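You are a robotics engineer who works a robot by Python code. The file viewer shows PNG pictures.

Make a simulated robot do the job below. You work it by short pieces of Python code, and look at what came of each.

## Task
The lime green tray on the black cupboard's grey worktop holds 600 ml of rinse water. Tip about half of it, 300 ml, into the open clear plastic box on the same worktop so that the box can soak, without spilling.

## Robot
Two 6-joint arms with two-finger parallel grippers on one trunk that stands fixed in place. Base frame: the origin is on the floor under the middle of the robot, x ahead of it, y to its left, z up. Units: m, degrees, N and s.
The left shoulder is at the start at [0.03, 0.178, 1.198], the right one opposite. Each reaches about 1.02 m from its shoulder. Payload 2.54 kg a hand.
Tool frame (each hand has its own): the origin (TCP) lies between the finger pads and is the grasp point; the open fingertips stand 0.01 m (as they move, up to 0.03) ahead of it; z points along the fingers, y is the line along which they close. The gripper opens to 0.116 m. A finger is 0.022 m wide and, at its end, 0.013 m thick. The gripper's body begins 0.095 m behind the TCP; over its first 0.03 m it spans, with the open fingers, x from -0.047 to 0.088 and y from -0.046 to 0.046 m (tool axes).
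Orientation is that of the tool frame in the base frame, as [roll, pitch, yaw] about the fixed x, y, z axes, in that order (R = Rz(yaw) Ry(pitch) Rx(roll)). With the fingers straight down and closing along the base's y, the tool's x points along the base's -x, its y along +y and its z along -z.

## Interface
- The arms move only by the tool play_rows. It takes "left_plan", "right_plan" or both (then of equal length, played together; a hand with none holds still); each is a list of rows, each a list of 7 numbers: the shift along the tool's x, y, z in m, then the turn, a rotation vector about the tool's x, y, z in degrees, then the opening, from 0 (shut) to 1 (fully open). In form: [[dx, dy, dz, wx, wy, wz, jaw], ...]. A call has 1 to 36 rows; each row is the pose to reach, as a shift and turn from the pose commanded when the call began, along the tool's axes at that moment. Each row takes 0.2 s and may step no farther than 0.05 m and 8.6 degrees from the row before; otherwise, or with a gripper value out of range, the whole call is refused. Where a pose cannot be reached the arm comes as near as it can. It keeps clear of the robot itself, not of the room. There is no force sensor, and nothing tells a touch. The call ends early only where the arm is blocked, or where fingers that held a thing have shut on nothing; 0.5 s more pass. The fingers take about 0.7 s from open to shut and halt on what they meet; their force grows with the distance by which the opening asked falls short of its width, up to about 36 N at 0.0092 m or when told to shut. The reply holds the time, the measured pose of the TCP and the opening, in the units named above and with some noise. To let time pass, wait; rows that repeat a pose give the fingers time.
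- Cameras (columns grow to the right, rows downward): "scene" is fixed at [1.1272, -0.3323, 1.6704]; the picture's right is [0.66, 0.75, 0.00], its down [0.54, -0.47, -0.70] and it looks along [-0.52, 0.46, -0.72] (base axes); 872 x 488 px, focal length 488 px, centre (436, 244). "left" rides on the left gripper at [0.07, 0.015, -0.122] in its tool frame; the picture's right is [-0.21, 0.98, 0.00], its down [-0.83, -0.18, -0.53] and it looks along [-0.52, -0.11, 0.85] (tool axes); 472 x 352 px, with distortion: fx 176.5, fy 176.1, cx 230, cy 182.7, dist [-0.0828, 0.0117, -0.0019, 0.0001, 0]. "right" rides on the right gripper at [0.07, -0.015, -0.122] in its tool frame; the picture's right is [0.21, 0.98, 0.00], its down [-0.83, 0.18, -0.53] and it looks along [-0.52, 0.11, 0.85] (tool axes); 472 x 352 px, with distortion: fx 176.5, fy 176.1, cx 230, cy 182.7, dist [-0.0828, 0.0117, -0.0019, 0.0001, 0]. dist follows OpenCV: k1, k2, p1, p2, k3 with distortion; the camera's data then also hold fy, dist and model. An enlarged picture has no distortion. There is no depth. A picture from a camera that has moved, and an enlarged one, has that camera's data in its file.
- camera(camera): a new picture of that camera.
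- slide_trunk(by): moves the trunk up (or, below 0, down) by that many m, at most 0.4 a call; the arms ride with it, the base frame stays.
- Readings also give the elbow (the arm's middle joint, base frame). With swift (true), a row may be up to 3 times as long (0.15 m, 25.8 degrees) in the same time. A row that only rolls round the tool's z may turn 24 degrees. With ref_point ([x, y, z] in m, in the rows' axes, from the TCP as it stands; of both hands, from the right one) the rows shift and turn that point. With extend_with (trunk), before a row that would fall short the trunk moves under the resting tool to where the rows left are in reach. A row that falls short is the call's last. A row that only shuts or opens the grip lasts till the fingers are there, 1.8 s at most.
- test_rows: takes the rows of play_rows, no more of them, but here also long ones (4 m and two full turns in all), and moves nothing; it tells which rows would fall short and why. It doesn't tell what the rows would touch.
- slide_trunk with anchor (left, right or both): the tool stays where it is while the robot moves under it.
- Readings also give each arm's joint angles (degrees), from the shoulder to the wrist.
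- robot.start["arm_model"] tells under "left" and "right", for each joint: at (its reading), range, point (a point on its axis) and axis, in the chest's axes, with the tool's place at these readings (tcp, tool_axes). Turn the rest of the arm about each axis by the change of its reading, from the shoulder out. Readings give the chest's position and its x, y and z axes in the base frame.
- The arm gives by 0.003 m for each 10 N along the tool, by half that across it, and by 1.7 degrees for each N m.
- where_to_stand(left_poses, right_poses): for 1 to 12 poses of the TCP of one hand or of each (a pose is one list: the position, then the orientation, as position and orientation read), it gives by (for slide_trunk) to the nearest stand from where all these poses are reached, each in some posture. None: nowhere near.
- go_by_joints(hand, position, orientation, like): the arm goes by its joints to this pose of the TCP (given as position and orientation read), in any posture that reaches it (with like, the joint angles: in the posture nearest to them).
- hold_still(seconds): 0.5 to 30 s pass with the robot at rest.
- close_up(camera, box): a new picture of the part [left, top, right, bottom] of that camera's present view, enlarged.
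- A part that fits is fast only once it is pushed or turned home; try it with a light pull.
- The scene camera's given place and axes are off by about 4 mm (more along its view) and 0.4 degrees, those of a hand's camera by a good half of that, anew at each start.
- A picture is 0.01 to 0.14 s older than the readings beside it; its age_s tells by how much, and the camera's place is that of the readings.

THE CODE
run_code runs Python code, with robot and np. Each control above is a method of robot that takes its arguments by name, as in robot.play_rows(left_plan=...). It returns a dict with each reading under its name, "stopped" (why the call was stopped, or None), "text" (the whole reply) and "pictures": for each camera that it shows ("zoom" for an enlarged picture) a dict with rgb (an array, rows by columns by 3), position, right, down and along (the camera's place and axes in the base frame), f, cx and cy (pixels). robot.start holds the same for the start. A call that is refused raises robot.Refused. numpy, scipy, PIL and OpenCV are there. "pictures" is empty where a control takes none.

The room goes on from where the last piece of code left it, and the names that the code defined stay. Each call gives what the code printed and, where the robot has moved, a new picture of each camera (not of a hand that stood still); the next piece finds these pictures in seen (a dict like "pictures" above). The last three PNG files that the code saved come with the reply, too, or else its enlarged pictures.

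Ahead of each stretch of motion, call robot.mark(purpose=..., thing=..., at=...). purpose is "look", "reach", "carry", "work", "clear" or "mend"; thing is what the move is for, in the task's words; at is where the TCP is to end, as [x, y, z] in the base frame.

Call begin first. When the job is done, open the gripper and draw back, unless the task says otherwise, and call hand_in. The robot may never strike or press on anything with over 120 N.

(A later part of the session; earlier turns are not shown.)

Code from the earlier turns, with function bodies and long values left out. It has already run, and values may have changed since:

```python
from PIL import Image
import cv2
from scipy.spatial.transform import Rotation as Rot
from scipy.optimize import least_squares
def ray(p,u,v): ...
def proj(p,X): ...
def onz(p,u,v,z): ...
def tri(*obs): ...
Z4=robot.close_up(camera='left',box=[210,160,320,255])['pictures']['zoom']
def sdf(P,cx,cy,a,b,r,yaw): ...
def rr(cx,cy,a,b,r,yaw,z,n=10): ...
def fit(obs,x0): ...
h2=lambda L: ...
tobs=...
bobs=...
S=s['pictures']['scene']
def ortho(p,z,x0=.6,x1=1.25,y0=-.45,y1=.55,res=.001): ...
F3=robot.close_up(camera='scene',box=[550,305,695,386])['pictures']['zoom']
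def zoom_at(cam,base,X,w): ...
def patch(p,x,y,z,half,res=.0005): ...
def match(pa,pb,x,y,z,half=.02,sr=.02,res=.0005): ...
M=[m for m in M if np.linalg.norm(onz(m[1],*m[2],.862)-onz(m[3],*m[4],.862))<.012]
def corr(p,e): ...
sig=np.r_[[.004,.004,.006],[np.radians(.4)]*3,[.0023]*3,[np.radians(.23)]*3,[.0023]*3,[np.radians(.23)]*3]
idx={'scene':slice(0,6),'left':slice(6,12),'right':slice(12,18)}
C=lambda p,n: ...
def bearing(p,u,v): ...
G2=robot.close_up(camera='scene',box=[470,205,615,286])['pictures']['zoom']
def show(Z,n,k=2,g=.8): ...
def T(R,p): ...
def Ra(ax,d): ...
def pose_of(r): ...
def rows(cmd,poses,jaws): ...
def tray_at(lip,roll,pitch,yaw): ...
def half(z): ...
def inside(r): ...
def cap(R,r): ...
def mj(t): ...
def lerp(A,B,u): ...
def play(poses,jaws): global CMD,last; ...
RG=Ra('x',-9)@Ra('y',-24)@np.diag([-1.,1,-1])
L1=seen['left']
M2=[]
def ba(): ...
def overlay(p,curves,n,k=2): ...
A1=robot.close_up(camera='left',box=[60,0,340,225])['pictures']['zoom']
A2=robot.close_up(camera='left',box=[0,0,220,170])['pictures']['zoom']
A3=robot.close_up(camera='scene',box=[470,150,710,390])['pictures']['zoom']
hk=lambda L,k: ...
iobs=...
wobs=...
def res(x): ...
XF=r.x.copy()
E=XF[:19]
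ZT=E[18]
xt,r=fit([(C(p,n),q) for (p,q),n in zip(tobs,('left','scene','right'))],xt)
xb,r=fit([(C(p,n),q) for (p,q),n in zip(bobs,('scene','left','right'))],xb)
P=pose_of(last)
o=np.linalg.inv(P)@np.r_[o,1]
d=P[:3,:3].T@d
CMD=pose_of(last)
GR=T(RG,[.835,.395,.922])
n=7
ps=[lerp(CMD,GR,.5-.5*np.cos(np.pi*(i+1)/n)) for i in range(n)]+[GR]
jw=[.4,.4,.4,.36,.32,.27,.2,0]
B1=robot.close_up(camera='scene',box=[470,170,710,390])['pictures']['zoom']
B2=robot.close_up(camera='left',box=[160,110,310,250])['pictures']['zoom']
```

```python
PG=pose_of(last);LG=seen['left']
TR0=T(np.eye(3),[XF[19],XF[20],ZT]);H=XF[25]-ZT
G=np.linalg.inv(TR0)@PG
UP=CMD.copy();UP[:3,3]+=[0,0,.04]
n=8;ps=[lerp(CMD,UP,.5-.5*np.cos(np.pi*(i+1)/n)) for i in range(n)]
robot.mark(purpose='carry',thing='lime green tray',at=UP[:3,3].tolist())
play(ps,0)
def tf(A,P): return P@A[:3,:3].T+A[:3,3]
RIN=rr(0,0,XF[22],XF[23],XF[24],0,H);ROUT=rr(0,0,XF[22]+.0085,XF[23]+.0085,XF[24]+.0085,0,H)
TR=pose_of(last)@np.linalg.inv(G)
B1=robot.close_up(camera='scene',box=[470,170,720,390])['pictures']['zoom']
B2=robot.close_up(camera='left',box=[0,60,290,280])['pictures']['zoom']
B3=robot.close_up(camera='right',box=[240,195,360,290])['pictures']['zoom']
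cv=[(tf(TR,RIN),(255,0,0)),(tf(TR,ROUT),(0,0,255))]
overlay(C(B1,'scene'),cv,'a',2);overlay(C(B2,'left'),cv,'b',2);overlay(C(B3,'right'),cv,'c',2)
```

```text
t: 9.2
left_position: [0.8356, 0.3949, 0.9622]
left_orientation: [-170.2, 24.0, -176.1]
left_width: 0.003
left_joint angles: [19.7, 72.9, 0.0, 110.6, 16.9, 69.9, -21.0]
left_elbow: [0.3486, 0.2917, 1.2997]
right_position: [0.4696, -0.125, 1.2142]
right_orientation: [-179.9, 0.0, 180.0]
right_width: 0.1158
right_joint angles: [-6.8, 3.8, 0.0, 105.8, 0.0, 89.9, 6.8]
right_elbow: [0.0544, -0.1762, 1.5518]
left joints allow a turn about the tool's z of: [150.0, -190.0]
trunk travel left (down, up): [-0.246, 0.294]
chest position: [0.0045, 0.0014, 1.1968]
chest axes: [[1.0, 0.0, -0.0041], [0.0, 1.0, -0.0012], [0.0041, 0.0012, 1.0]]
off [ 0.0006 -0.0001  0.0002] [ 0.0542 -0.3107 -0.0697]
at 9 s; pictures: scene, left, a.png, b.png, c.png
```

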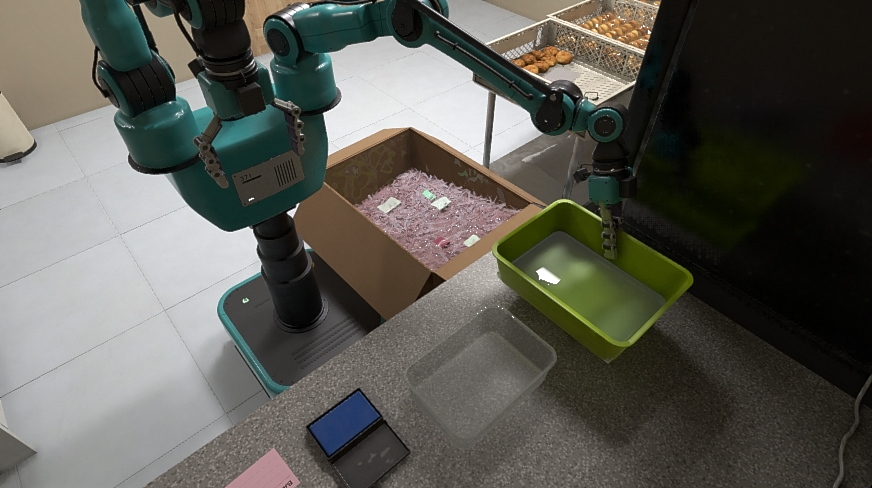

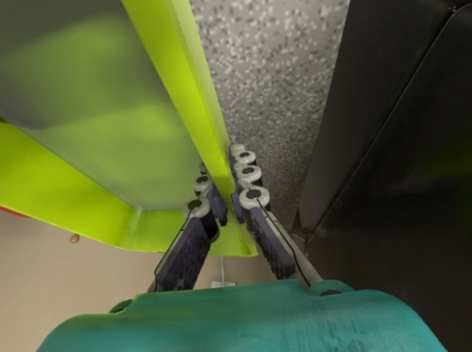

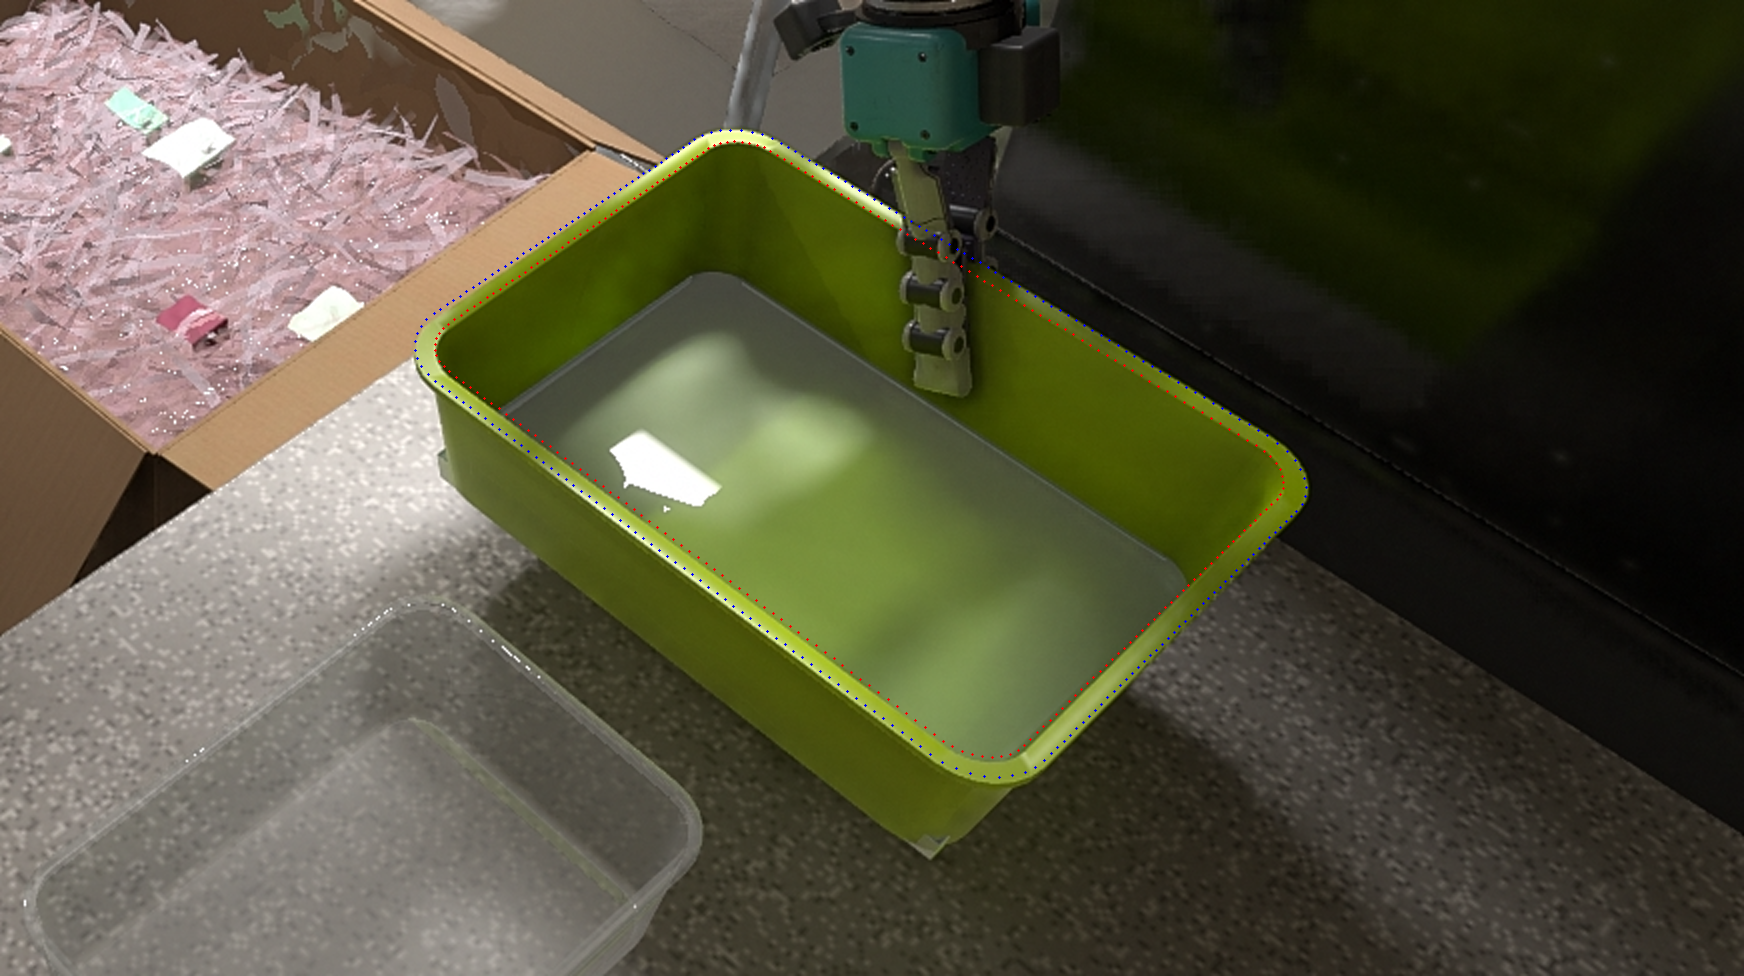

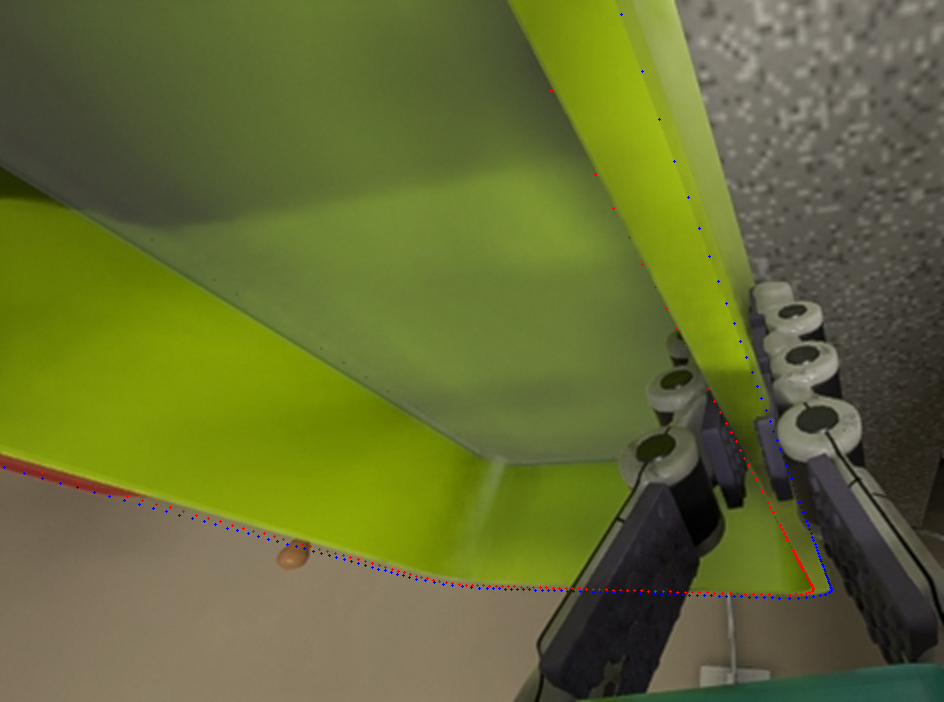

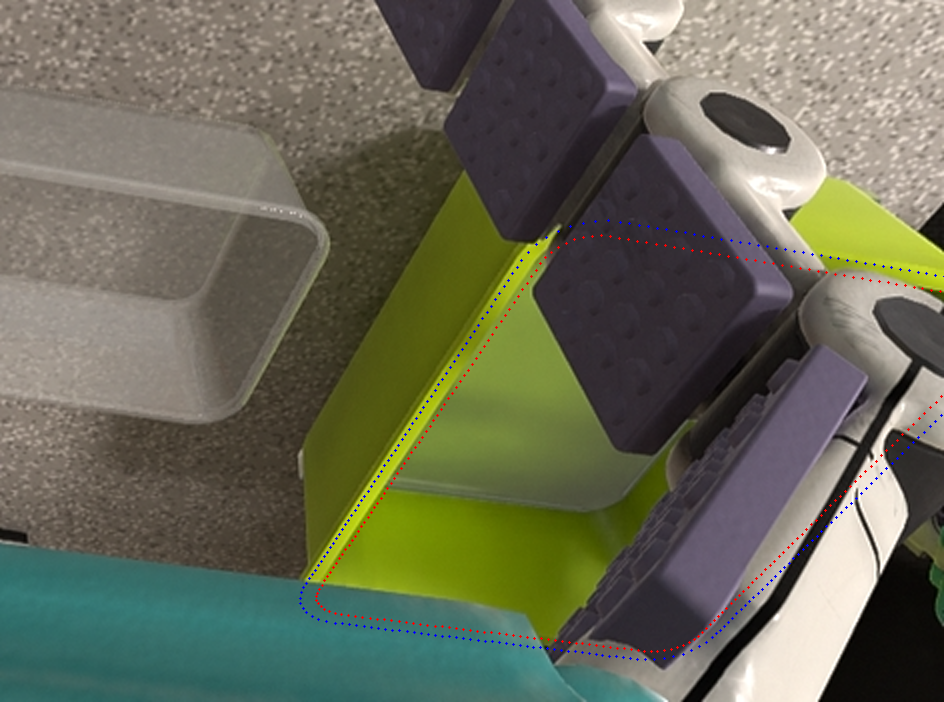

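```python
# allow for the 1 degree droop about the grip
gp=G[:3,3];D=T(Ra('x',1.0),gp-Ra('x',1.0)@gp);G0=G.copy();G=np.linalg.inv(D)@G0
ZW=XF[29]-ZT
def half(z): f=(z-ZW)/(H-ZW);return XF[26]+f*(XF[22]-XF[26]),XF[27]+f*(XF[23]-XF[27])
FL=ZW-.0006/(4*np.prod(half(ZW-.0057)));print('floor',FL,'H',H)
rng=np.random.default_rng(0);N=1500000
PT=rng.uniform([-.146,-.111,FL],[.146,.111,H],(N,3));DV=.292*.222*(H-FL)/N*1e6
CAV={0:inside(0.),.02:inside(.02)}
def cap(R,r):
    n=R[2];rim=rr(0,0,*half(H),r,0,H,30);return ((CAV[r]@n)<(rim@n).min()).sum()*DV
print([(ro,round(cap(Ra('y',10)@Ra('x',ro),0)),round(cap(Ra('y',10)@Ra('x',ro),.02))) for ro in range(18,50,2)])
LIP=np.array([XF[22]-.004,-XF[23],H])
def dense(P,st=.004): return np.vstack([np.linspace(a,b,max(2,int(np.linalg.norm(a-b)/st))) for a,b in zip(P,np.roll(P,-1,0))])
BR=np.vstack([dense(rr(*xb)),dense(rr(xb[0],xb[1],xb[2]-.006,xb[3]-.006,.02,0,xb[6]))])
def clear(TR):
    P=tf(np.linalg.inv(TR),BR);a,b=half(np.clip(P[:,2],0,H))
    q=np.c_[np.abs(P[:,0])-a-.004,np.abs(P[:,1])-b-.004,np.abs(P[:,2]-H/2)-H/2]
    return (np.linalg.norm(np.maximum(q,0),axis=1)+np.minimum(q.max(1),0)).min()
TRa=CMD@np.linalg.inv(G);l0=tf(TRa,LIP);e0=Rot.from_matrix(TRa[:3,:3]).as_euler('xyz',degrees=True);print(l0,e0)
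l1=np.array([.868,.018,1.014]);e1=np.array([22,10,-10.])
cs=lambda t:.5-.5*np.cos(np.pi*np.clip(t,0,1))
n=34;trs=[]
for i in range(n):
    t=(i+1)/n;u=cs((t-.12)/.78);w=cs((t-.25)/.75)
    l=l0+(l1-l0)*u;l[2]=l0[2]+(1.048-l0[2])*cs(t/.33)+(l1[2]-1.048)*cs((t-.55)/.45)
    e=e0+(e1-e0)*[w,cs((t-.4)/.6),u];trs.append(tray_at(l,*e))
print([round(clear(A),3) for A in trs]);ps=[A@G for A in trs]
print(robot.test_rows(left_plan=rows(CMD,ps+[tray_at([.868,.018,.99],46,10,-10)@G],0))['text'])
```

```text
floor 0.0038293584652739875 H 0.08470881609550063
[(18, 1191, 1300), (20, 1043, 1148), (22, 918, 1015), (24, 811, 901), (26, 718, 803), (28, 638, 717), (30, 569, 641), (32, 507, 574), (34, 451, 515), (36, 402, 460), (38, 356, 411), (40, 315, 366), (42, 278, 325), (44, 243, 287), (46, 212, 253), (48, 184, 221)]
[0.9867 0.1765 0.9915] [ 0.6989 -0.1069  0.0498]
[np.float64(0.057), np.float64(0.057), np.float64(0.058), np.float64(0.059), np.float64(0.06), np.float64(0.06), np.float64(0.059), np.float64(0.056), np.float64(0.054), np.float64(0.051), np.float64(0.047), np.float64(0.042), np.float64(0.036), np.float64(0.032), np.float64(0.028), np.float64(0.026), np.float64(0.026), np.float64(0.026), np.float64(0.028), np.float64(0.03), np.float64(0.031), np.float64(0.032), np.float64(0.032), np.float64(0.031), np.float64(0.029), np.float64(0.027), np.float64(0.025), np.float64(0.023), np.float64(0.022), np.float64(0.02), np.float64(0.019), np.float64(0.018), np.float64(0.017), np.float64(0.017)]
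every row is in reach
at 9 s; pictures: scene
```

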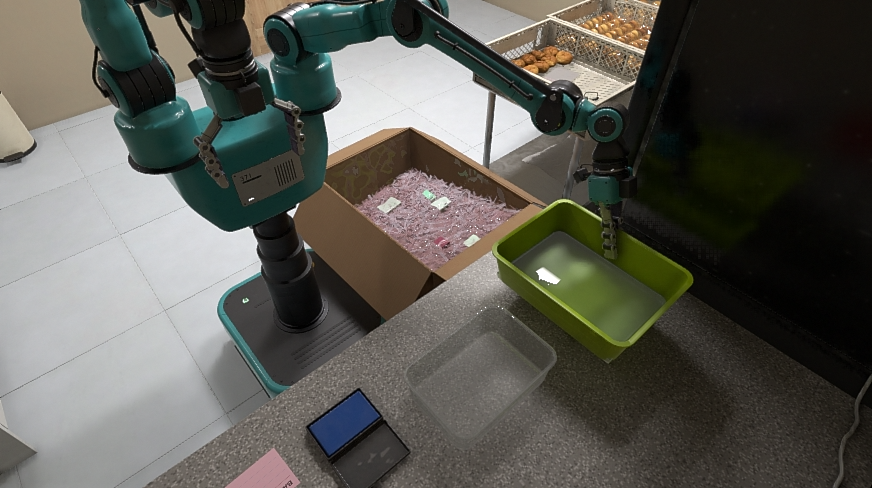

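```python
BE_s=robot.close_up(camera='scene',box=[400,300,565,450])['pictures']['zoom']
BE_r=robot.close_up(camera='right',box=[205,200,287,262])['pictures']['zoom']
robot.mark(purpose='carry',thing='lime green tray',at=ps[-1][:3,3].tolist())
play(ps,0)
def look():
    global TR,B1,B2,B3
    TR=pose_of(last)@np.linalg.inv(G)
    print('tray',Rot.from_matrix(TR[:3,:3]).as_euler('xyz',degrees=True),'lip',tf(TR,LIP))
    B1=robot.close_up(camera='scene',box=[340,170,620,450])['pictures']['zoom']
    B2=robot.close_up(camera='left',box=[0,60,290,280])['pictures']['zoom']
    B3=robot.close_up(camera='right',box=[185,150,335,280])['pictures']['zoom']
    cv=[(tf(TR,RIN),(255,0,0)),(tf(TR,ROUT),(0,0,255))]
    overlay(C(B1,'scene'),cv,'a',2);overlay(C(B2,'left'),cv,'b',2);overlay(C(B3,'right'),cv,'c',2)
look()
```

```text
t: 16.3
left_position: [0.7689, 0.2529, 1.0909]
left_orientation: [167.3, 13.7, 164.9]
left_width: 0.003
left_joint angles: [3.2, 47.0, 0.0, 110.1, -8.2, 73.1, -15.5]
left_elbow: [0.2875, 0.1915, 1.4398]
right_position: [0.4696, -0.1259, 1.214]
right_orientation: [180.0, 0.0, 180.0]
right_width: 0.1158
right_joint angles: [-6.8, 3.9, 0.0, 105.9, 0.0, 89.9, 6.8]
right_elbow: [0.0544, -0.176, 1.5535]
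left joints allow a turn about the tool's z of: [150.0, -180.0]
trunk travel left (down, up): [-0.246, 0.294]
chest position: [0.0054, 0.0011, 1.1963]
chest axes: [[1.0, 0.0, -0.004], [0.0, 1.0, -0.0004], [0.004, 0.0004, 1.0]]
off [ 0.0017 -0.0005 -0.0009] [ 0.1442 -0.4113  0.0758]
tray [22.2163  9.6198 -9.8874] lip [0.8706 0.0178 1.0133]
at 17 s; pictures: scene, left, a.png, b.png, c.png
```

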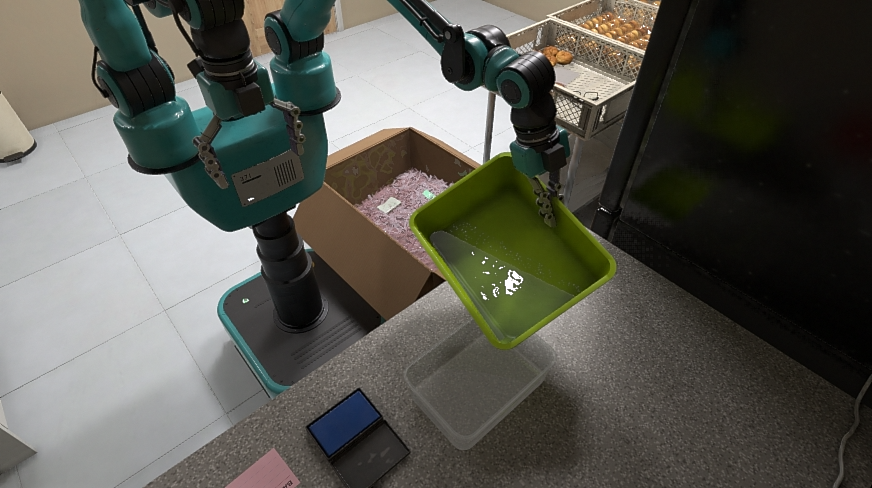

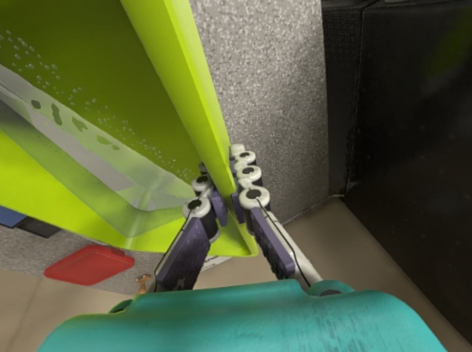

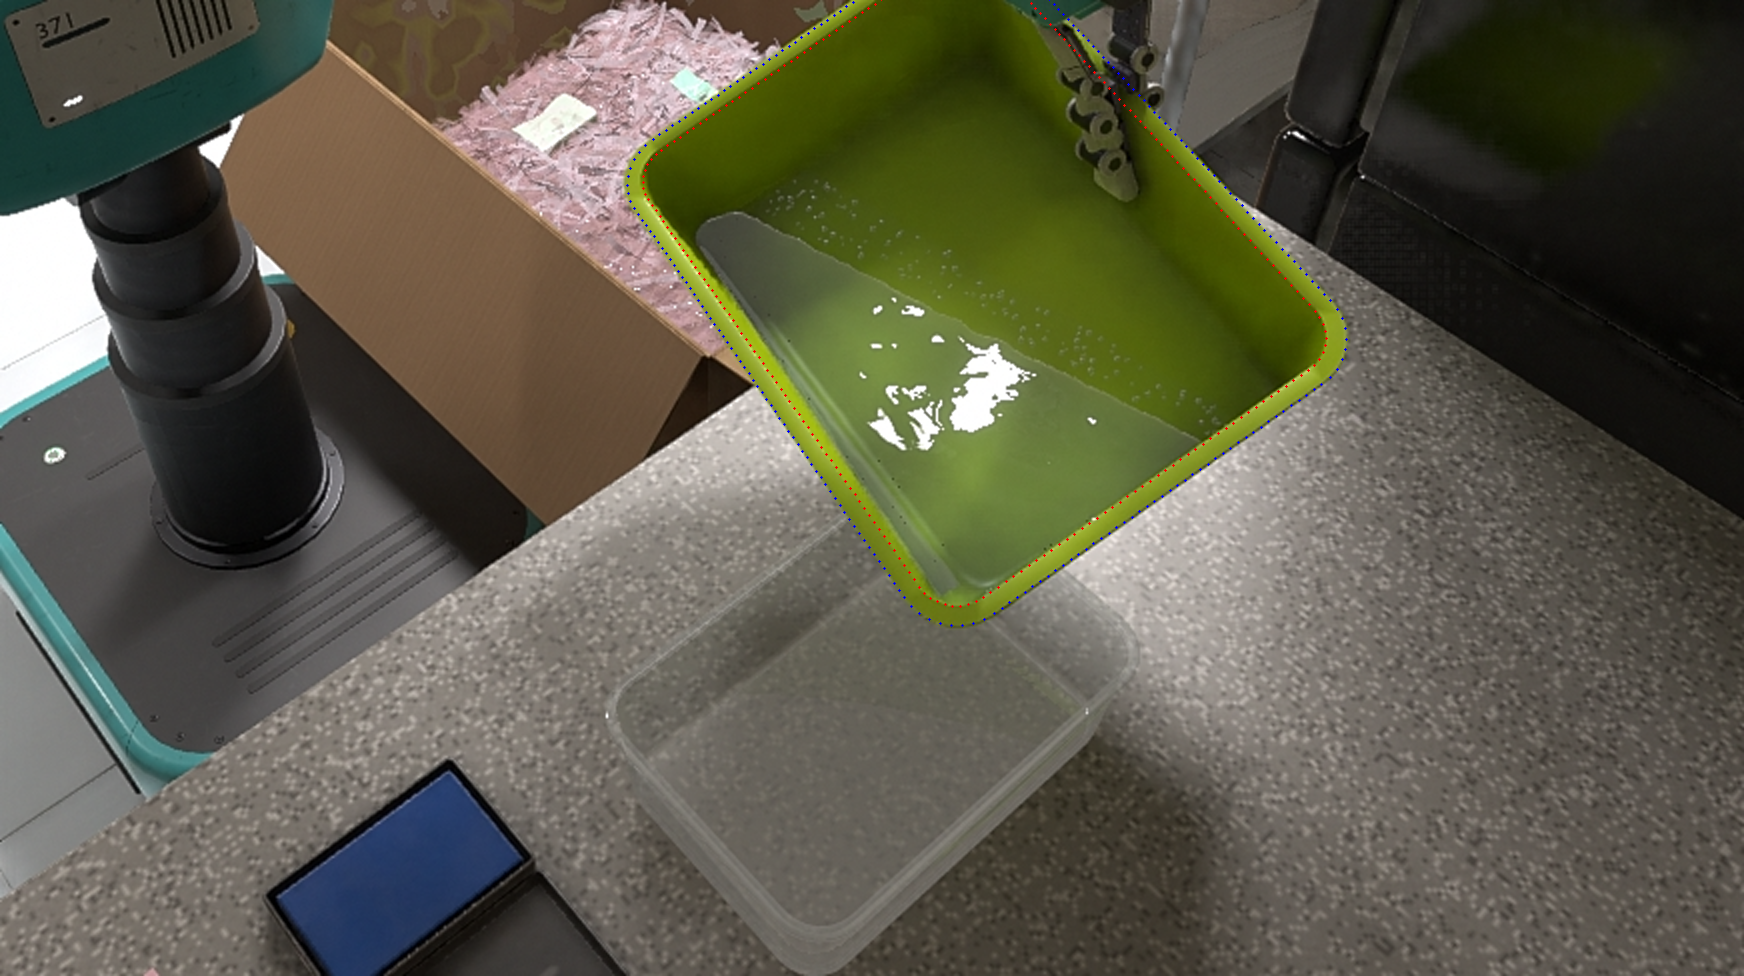

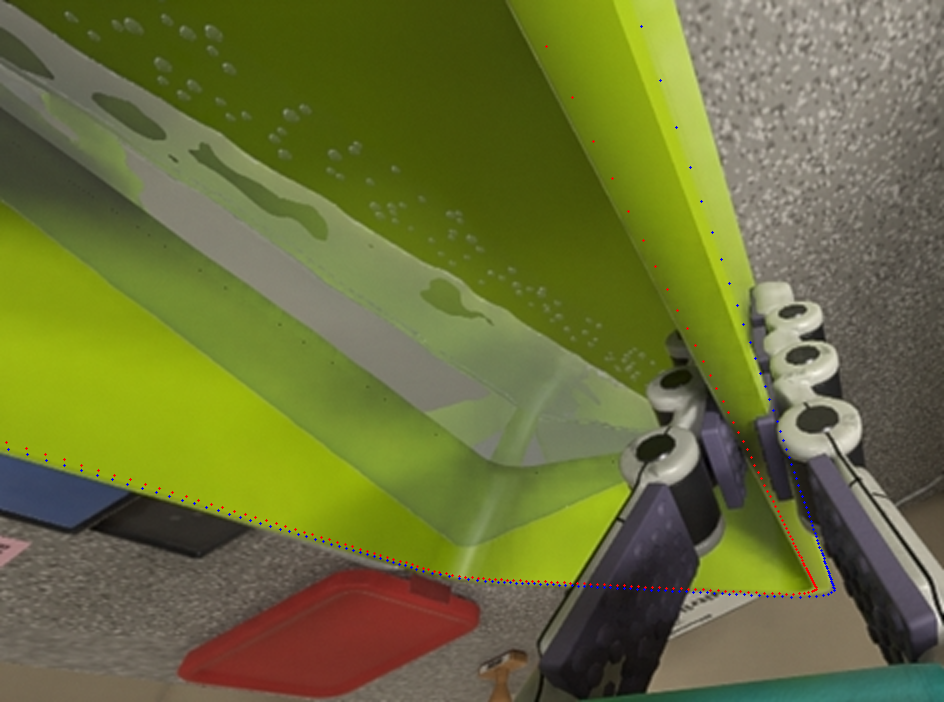

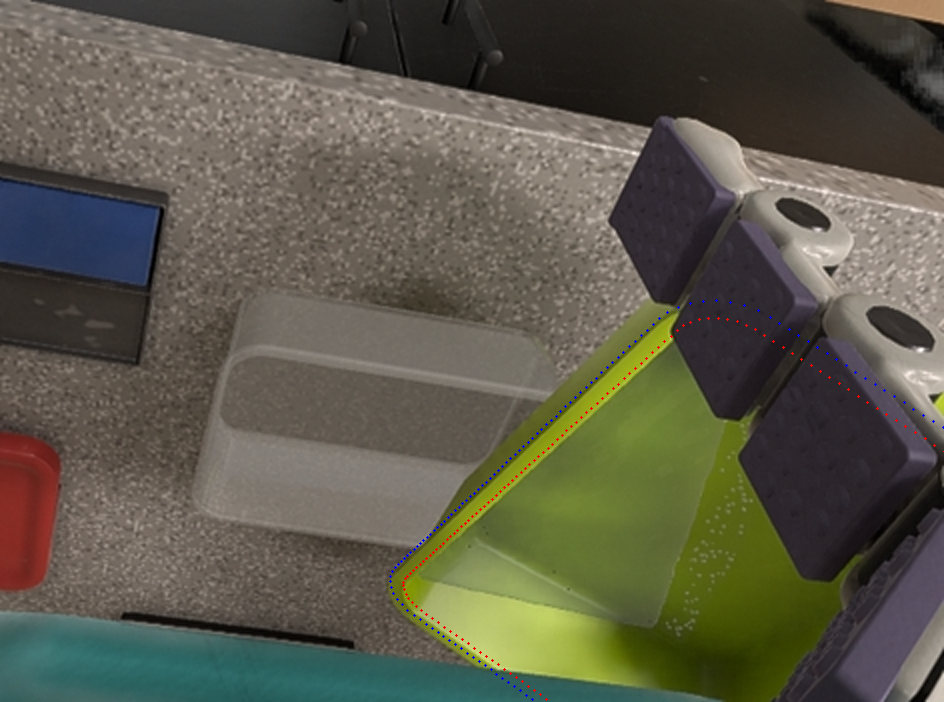

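```python
def hit(p,u,v,TR):
    o,d=ray(p,u,v);Ti=np.linalg.inv(TR);o2=tf(Ti,o);d2=Ti[:3,:3]@d
    a0,b0=half(0.);a1,b1=half(1.);ka,kb=a1-a0,b1-b0
    pl=[([1,0,-ka],a0),([-1,0,-ka],a0),([0,1,-kb],b0),([0,-1,-kb],b0),([0,0,-1],-FL)]
    t=min((c-np.dot(n_,o2))/np.dot(n_,d2) for n_,c in pl if np.dot(n_,d2)>0)
    return o+t*d
def vol(z,TR,r=0): return ((CAV[r]@TR[2,:3]+TR[2,3])<z).sum()*DV
def meas(p,nm,pts):
    zs=np.array([hit(C(p,nm),u,v,TR)[2] for u,v in h2(pts)])
    print(nm,zs,round(vol(zs.mean(),TR)),round(vol(zs.mean(),TR,.02)))
meas(B1,'scene',[(800,238),(900,290),(1000,342),(1100,391),(1195,439)])
meas(B2,'left',[(100,62),(300,189),(500,315),(640,401)])
meas(B2,'left',[(0,200),(200,353),(420,518)]);meas(B2,'left',[(550,515),(620,487)])
meas(B3,'right',[(430,582),(550,606),(645,626)]);meas(B3,'right',[(660,620),(690,525),(722,425)])
```

```text
scene [1.0009 1.0007 1.0005 1.0008 1.0009] 536 530
left [0.999  0.9984 0.9978 0.9977] 468 462
left [1.002  1.002  1.0009] 561 554
left [1.0007 1.0019] 552 545
right [1.004  1.0029 1.0026] 607 600
right [1.0019 1.001  1.0004] 546 540
at 17 s; pictures: none, as the robot has not moved
```

```python
CAL=dict(TR=TR.copy(),B=(B1,B2,B3),P=pose_of(last))
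def pour_pose(ro): return tray_at([.868,.018,1.014-(ro-22)*.00085],ro,10,-10)
print([round(clear(pour_pose(r_)),4) for r_ in(22,28,35,42,46)])
from scipy.interpolate import PchipInterpolator as PI, CubicHermiteSpline as HS
f=HS([0,1.8,5.0,6.0],[22,27.5,34,35],[0,2.4,1.9,0])
ps=[pour_pose(float(f(.2*(i+1))))@G for i in range(30)]
robot.mark(purpose='work',thing='rinse water into the clear plastic box',at=ps[-1][:3,3].tolist())
play(ps,0);look()
```

```text
[np.float64(0.0171), np.float64(0.0169), np.float64(0.0177), np.float64(0.0194), np.float64(0.0207)]
t: 23.4
left_position: [0.7732, 0.2353, 1.1262]
left_orientation: [154.5, 12.0, 159.8]
left_width: 0.003
left_joint angles: [-2.3, 44.7, 0.0, 108.4, -21.8, 71.7, -11.6]
left_elbow: [0.2784, 0.1664, 1.4497]
right_position: [0.4696, -0.1261, 1.214]
right_orientation: [180.0, 0.0, 180.0]
right_width: 0.1158
right_joint angles: [-6.8, 3.9, 0.0, 105.9, 0.0, 89.9, 6.8]
right_elbow: [0.0544, -0.176, 1.5535]
left joints allow a turn about the tool's z of: [160.0, -180.0]
trunk travel left (down, up): [-0.246, 0.294]
chest position: [0.0054, 0.0009, 1.1963]
chest axes: [[1.0, 0.0, -0.0039], [0.0, 1.0, -0.0002], [0.0039, 0.0002, 1.0]]
off [ 0.001   0.0003 -0.0007] [-0.0757 -0.3701  0.0162]
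tray [34.9895  9.6224 -9.9856] lip [0.8699 0.0182 1.0032]
at 24 s; pictures: scene, left, a.png, b.png, c.png
```

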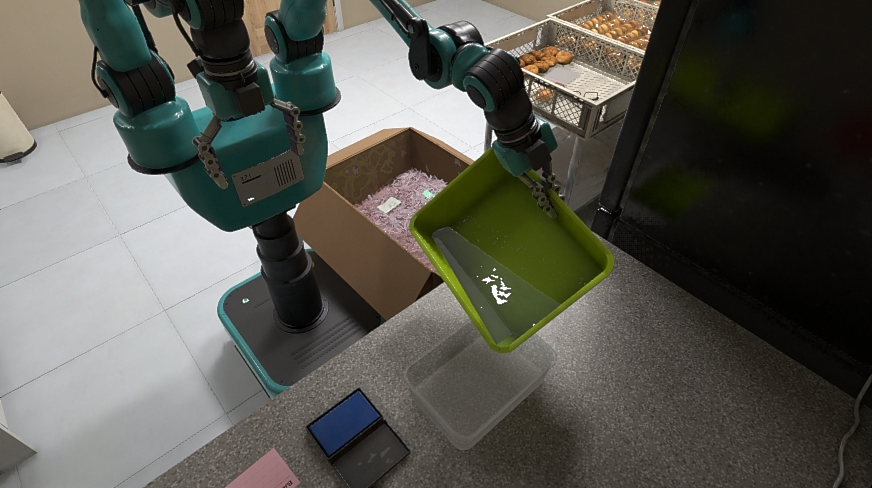

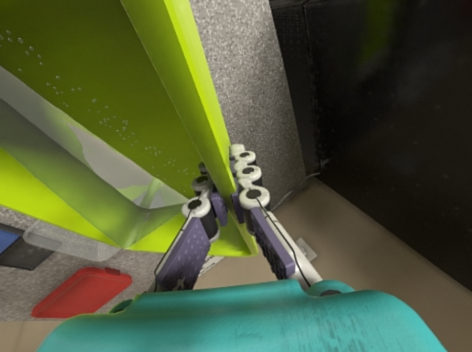

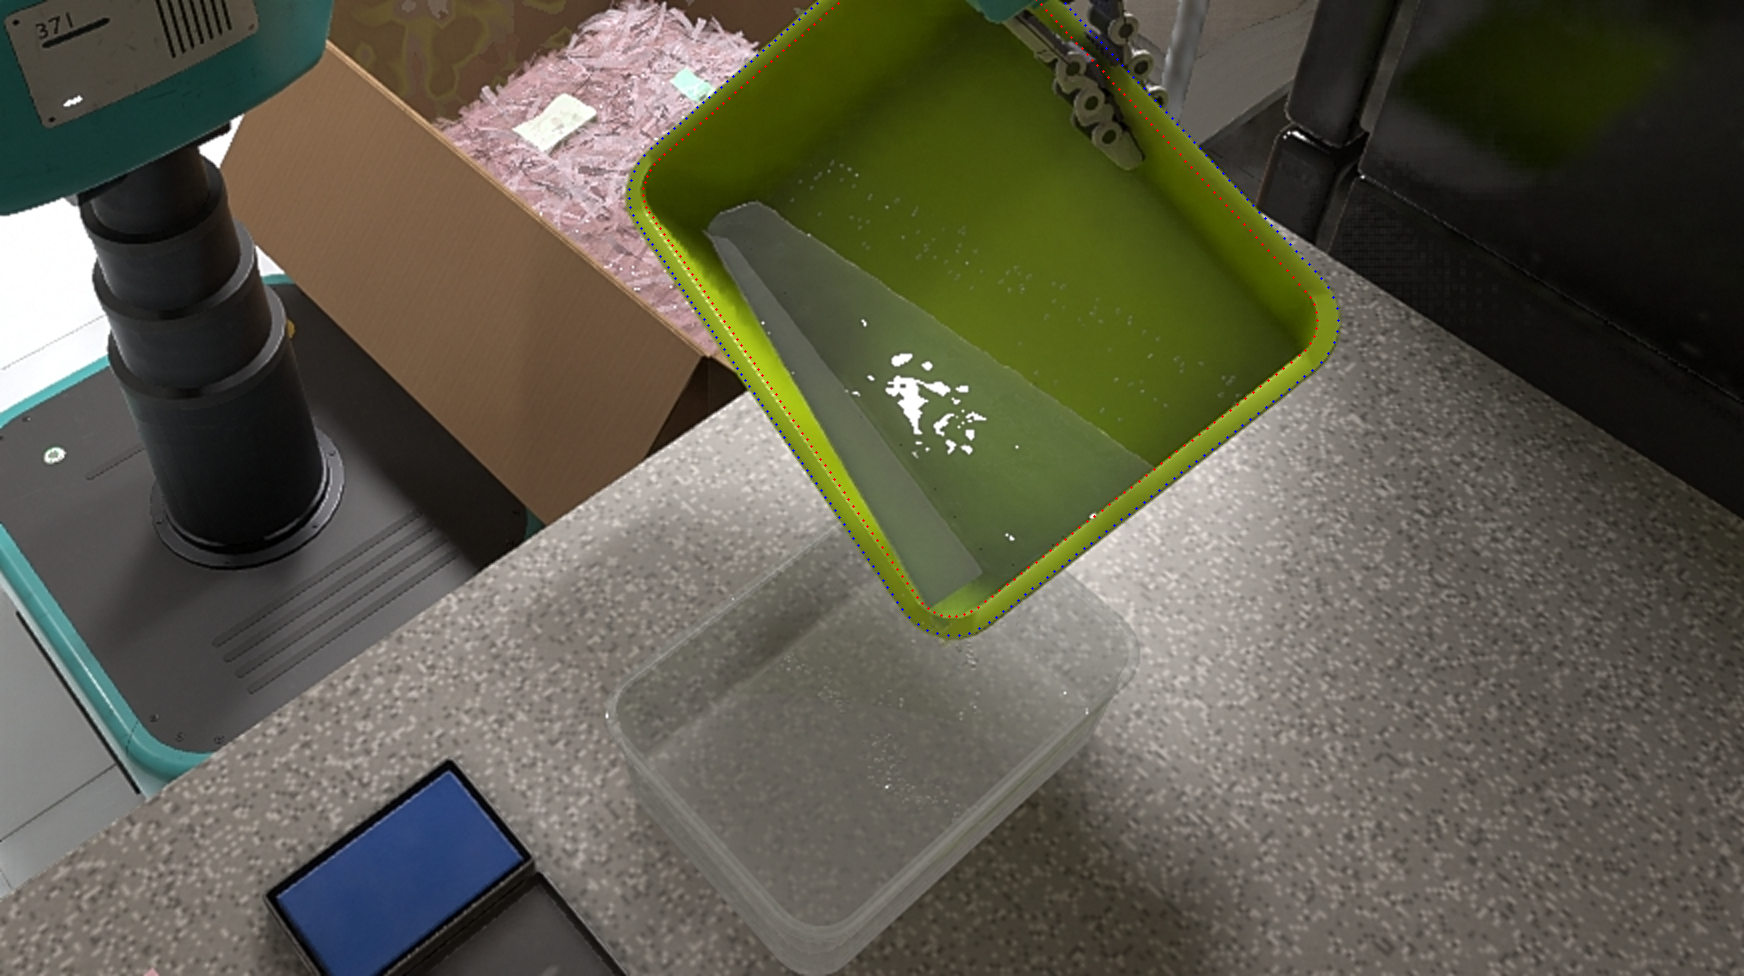

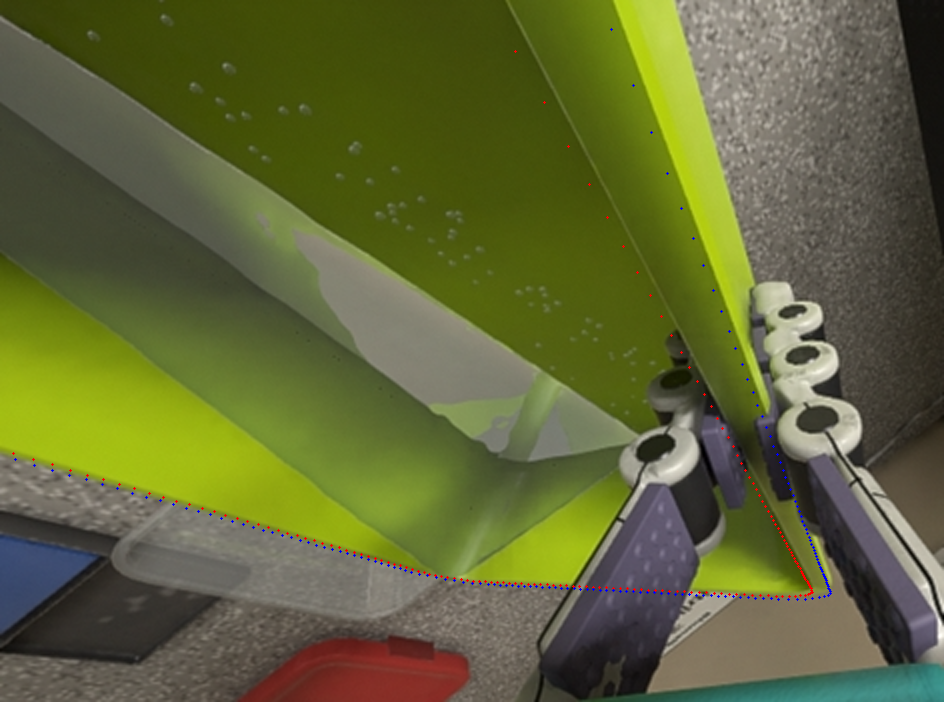

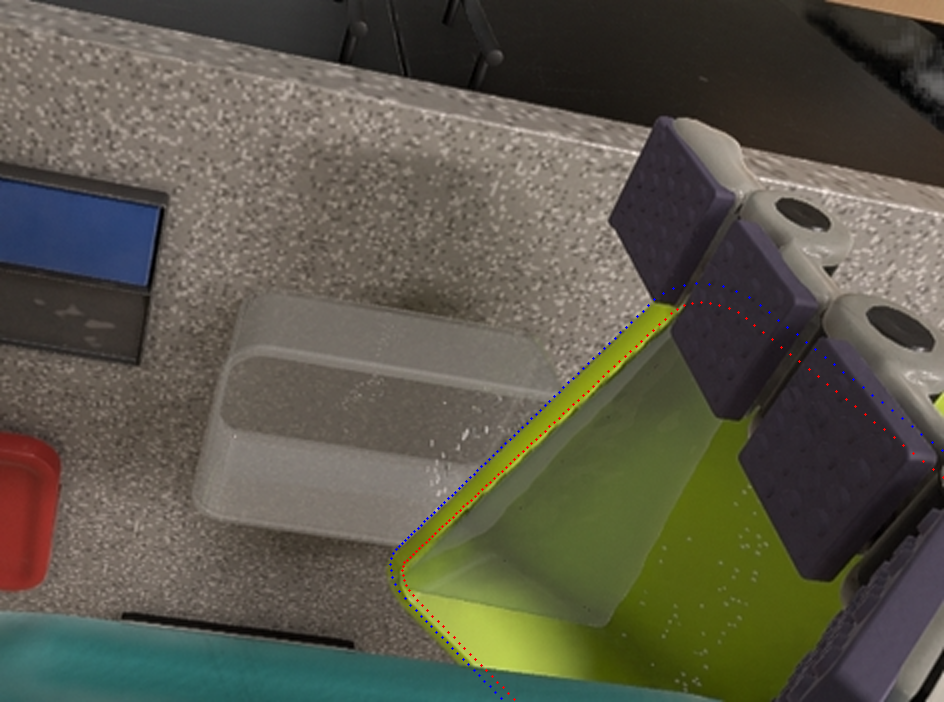

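```python
meas(B1,'scene',[(800,230),(900,297),(1000,363),(1100,432),(1148,464)])
meas(B2,'left',[(100,82),(300,212),(500,343),(620,422)])
meas(B2,'left',[(0,254),(200,394),(400,546)]);meas(B2,'left',[(500,549),(610,477)])
meas(B3,'right',[(420,594),(500,608),(590,626)]);meas(B3,'right',[(612,616),(665,520),(716,425)])
print(cap(TR[:3,:3],0),cap(TR[:3,:3],.02))
D1=robot.close_up(camera='scene',box=[400,300,565,450])['pictures']['zoom']
D2=robot.close_up(camera='right',box=[205,200,287,262])['pictures']['zoom']
D3=robot.close_up(camera='scene',box=[340,170,620,450])['pictures']['zoom']
show(D1,'a',2,1);show(D2,'b',3,1);show(D3,'c',2,1)
```

```text
scene [1.0049 1.0054 1.0061 1.006  1.0063] 521 512
left [1.0059 1.0065 1.0072 1.0076] 548 539
left [1.005  1.0034 1.0036] 478 470
left [1.0051 1.008 ] 541 532
right [1.0108 1.01   1.0103] 642 633
right [1.0069 1.0063 1.0054] 532 524
443.0625346065525 503.73721540676667
at 29 s; pictures: a.png, b.png, c.png
```

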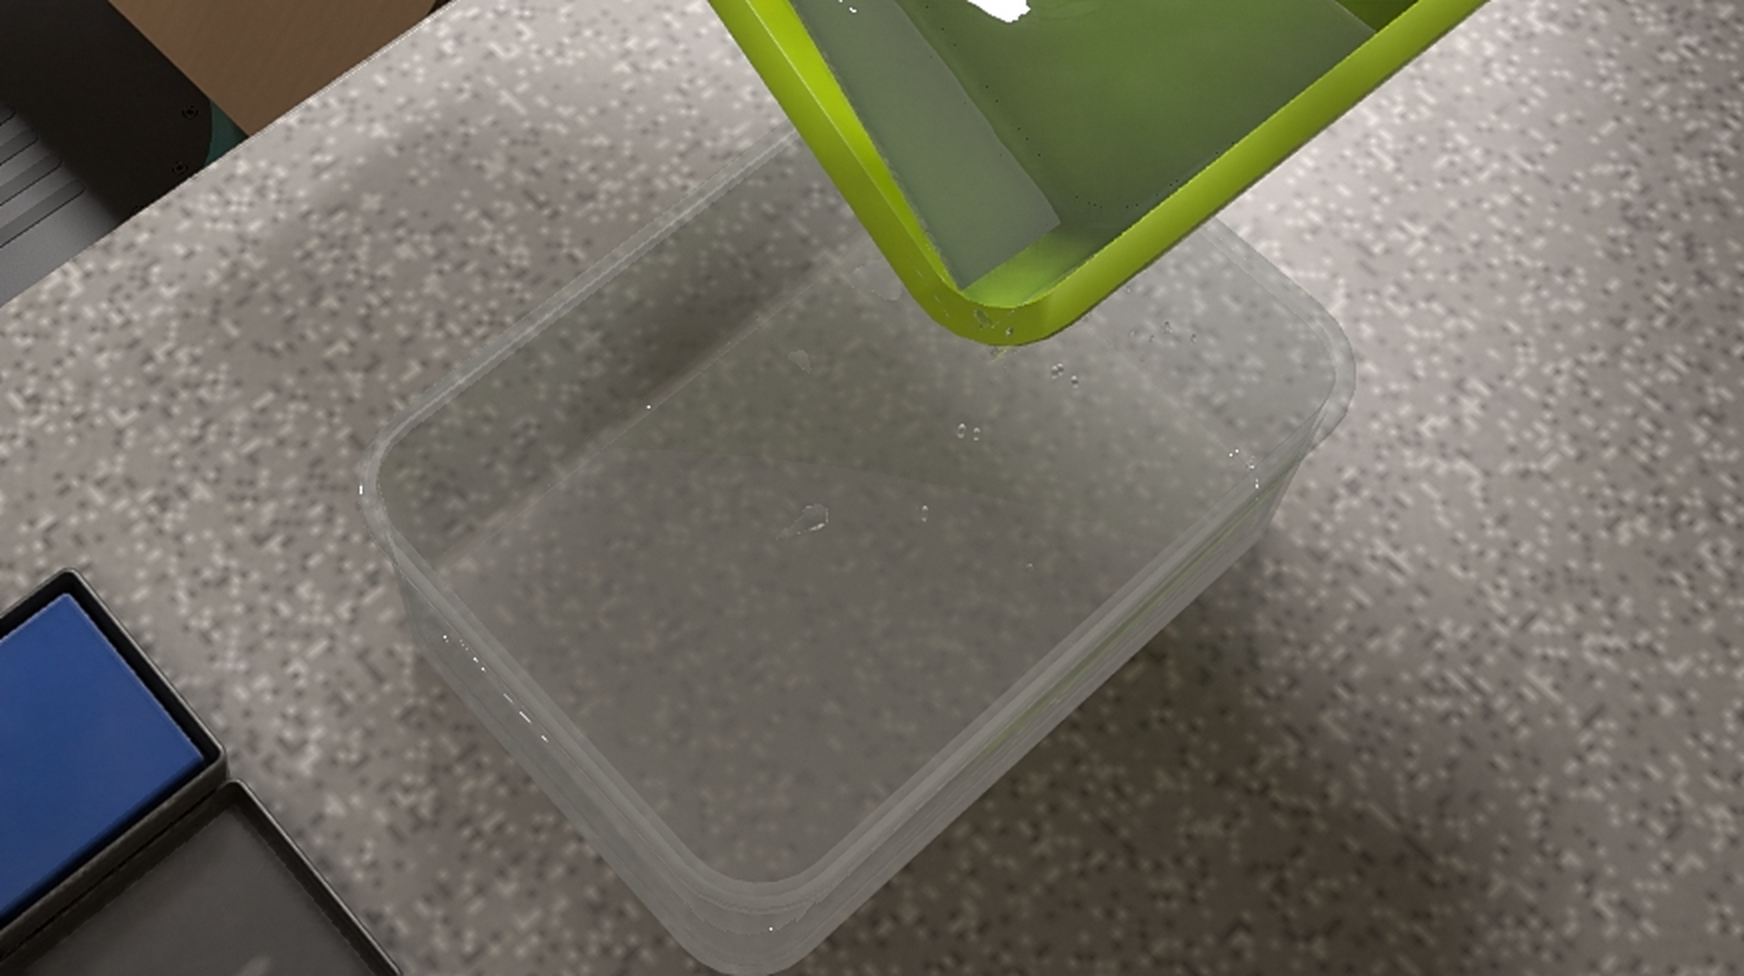

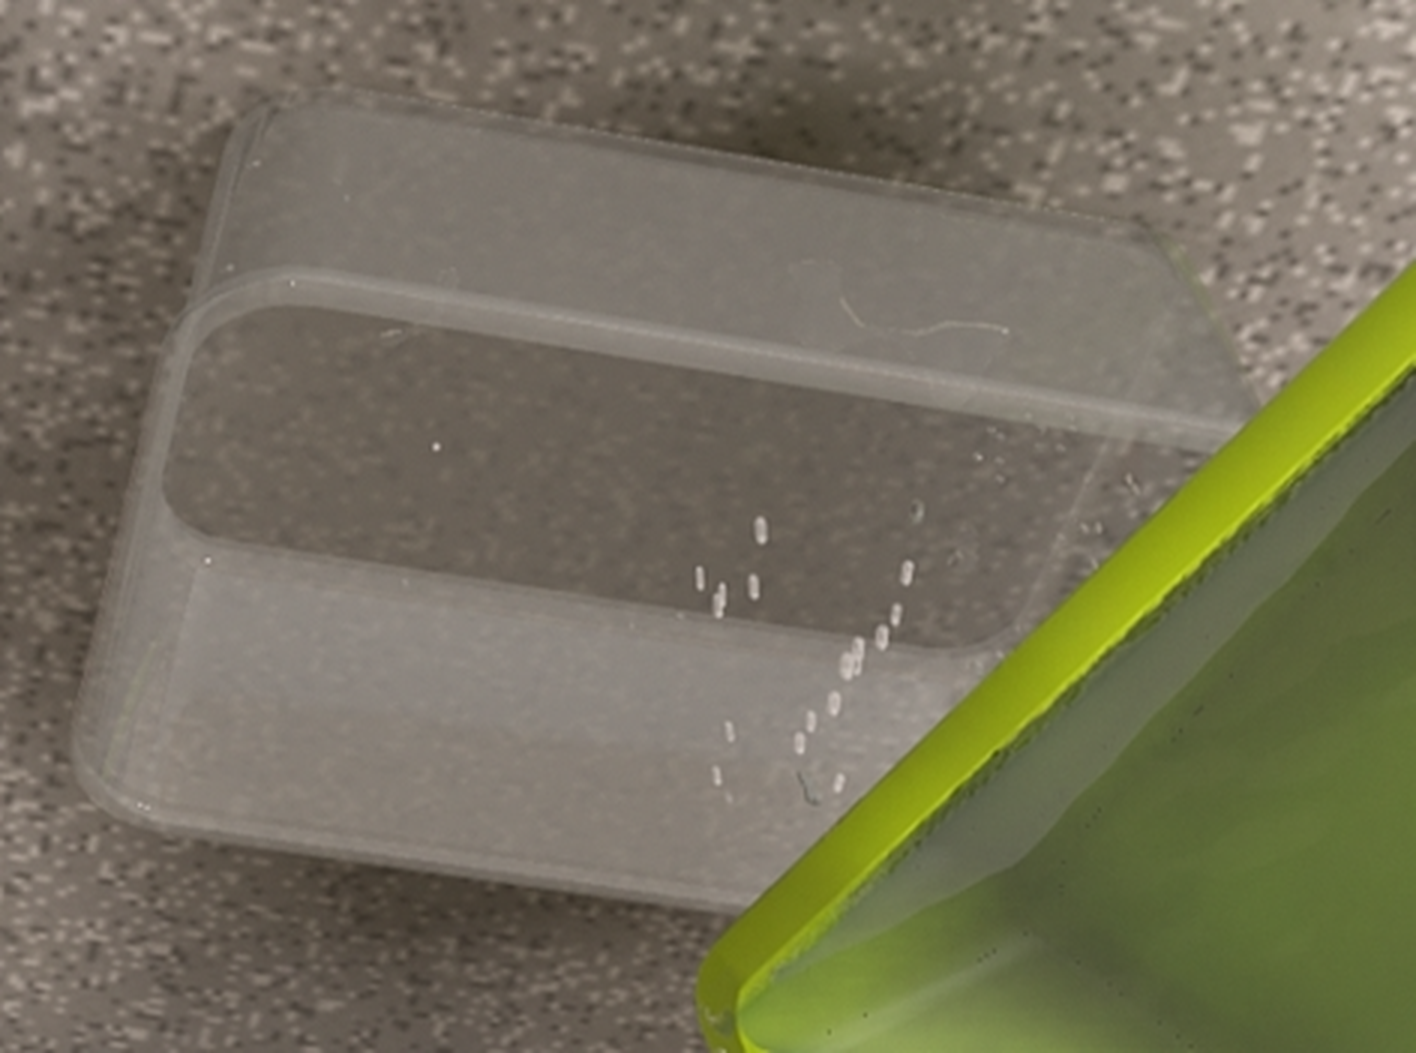

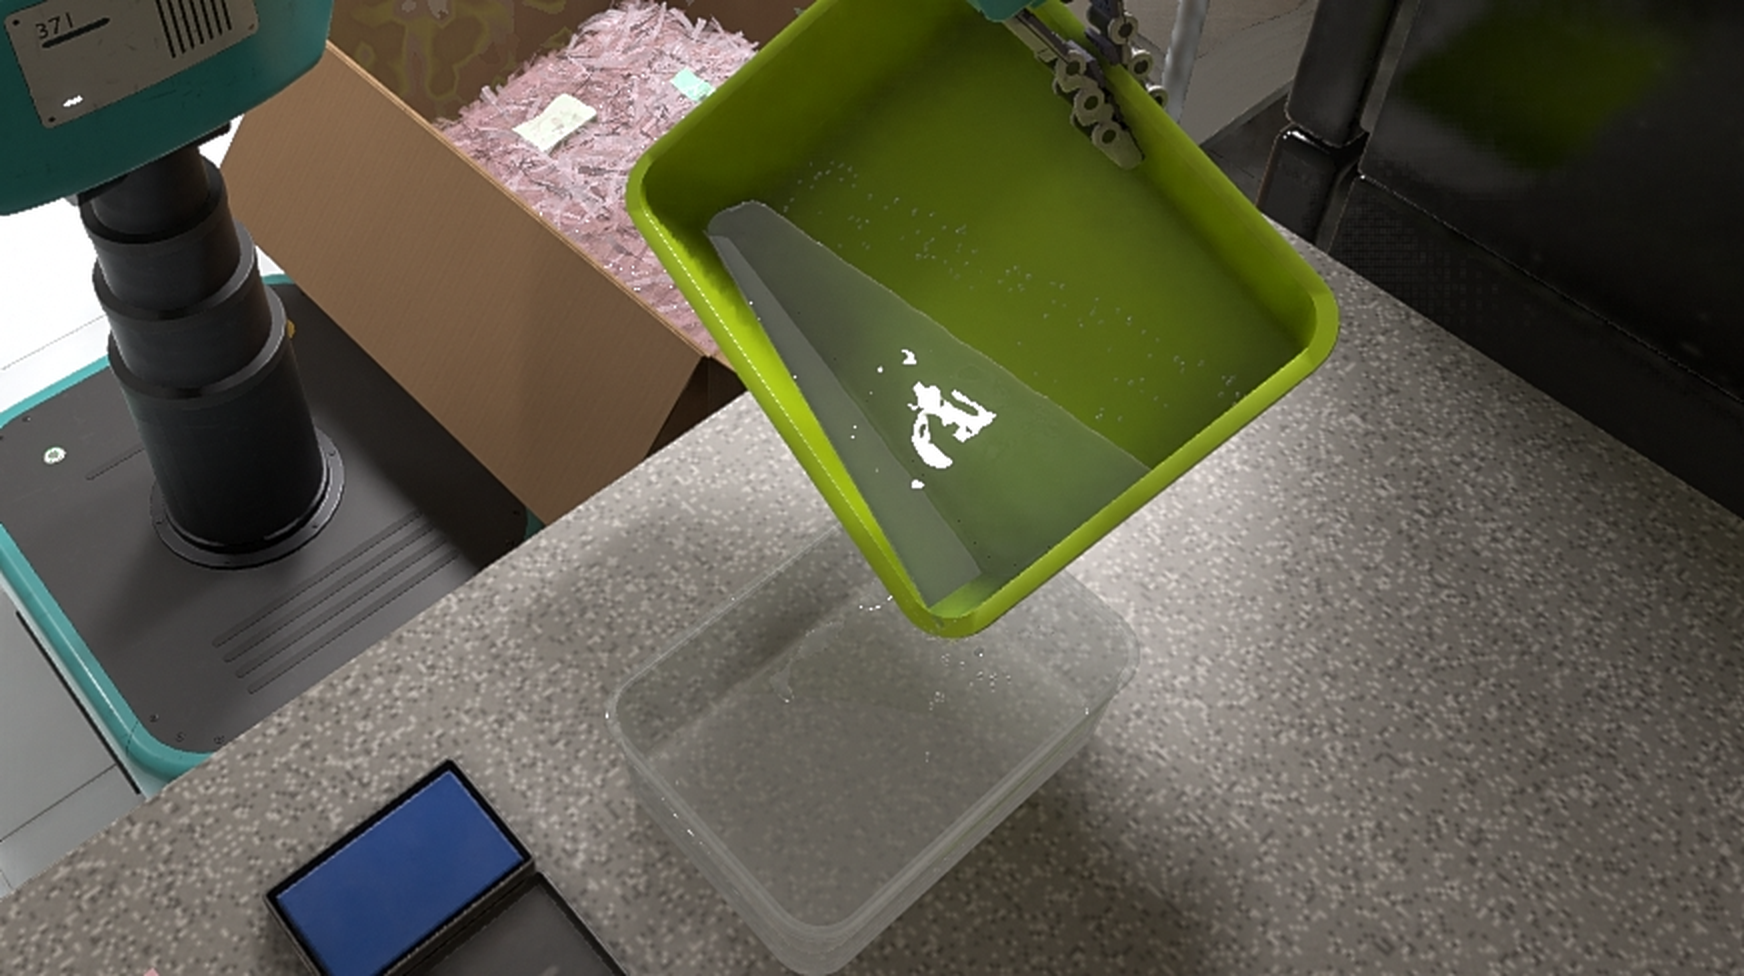

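```python
ST2=dict(TR=TR.copy(),B=(B1,B2,B3),P=pose_of(last))
def wline(z,TR):
    # polygon where level z cuts the sharp cavity
    V=[np.array([sx*half(h)[0],sy*half(h)[1],h]) for h in(FL,H+.02) for sx,sy in((1,1),(-1,1),(-1,-1),(1,-1))]
    V=tf(TR,np.array(V));Ed=[(i,(i+1)%4) for i in range(4)]+[(4+i,4+(i+1)%4) for i in range(4)]+[(i,i+4) for i in range(4)]
    P=np.array([V[a]+(V[b]-V[a])*(z-V[a,2])/(V[b,2]-V[a,2]) for a,b in Ed if (V[a,2]-z)*(V[b,2]-z)<0])
    c=P.mean(0);return P[np.argsort(np.arctan2(P[:,1]-c[1],P[:,0]-c[0]))]
def look2(z):
    global B1,B2,B3
    B1=robot.close_up(camera='scene',box=[400,205,620,360])['pictures']['zoom']
    B2=robot.close_up(camera='left',box=[0,90,215,262])['pictures']['zoom']
    B3=robot.close_up(camera='right',box=[238,205,335,280])['pictures']['zoom']
    cv=[(tf(TR,RIN),(255,0,0)),(wline(z,TR),(0,0,255)),(tf(TR,rr(0,0,*half(FL),.015,0,FL)),(255,255,0))]
    overlay(C(B1,'scene'),cv,'a',2);overlay(C(B2,'left'),cv,'b',3);overlay(C(B3,'right'),cv,'c',3)
look2(1.0055)
```

```text
at 33 s; pictures: a.png, b.png, c.png
```

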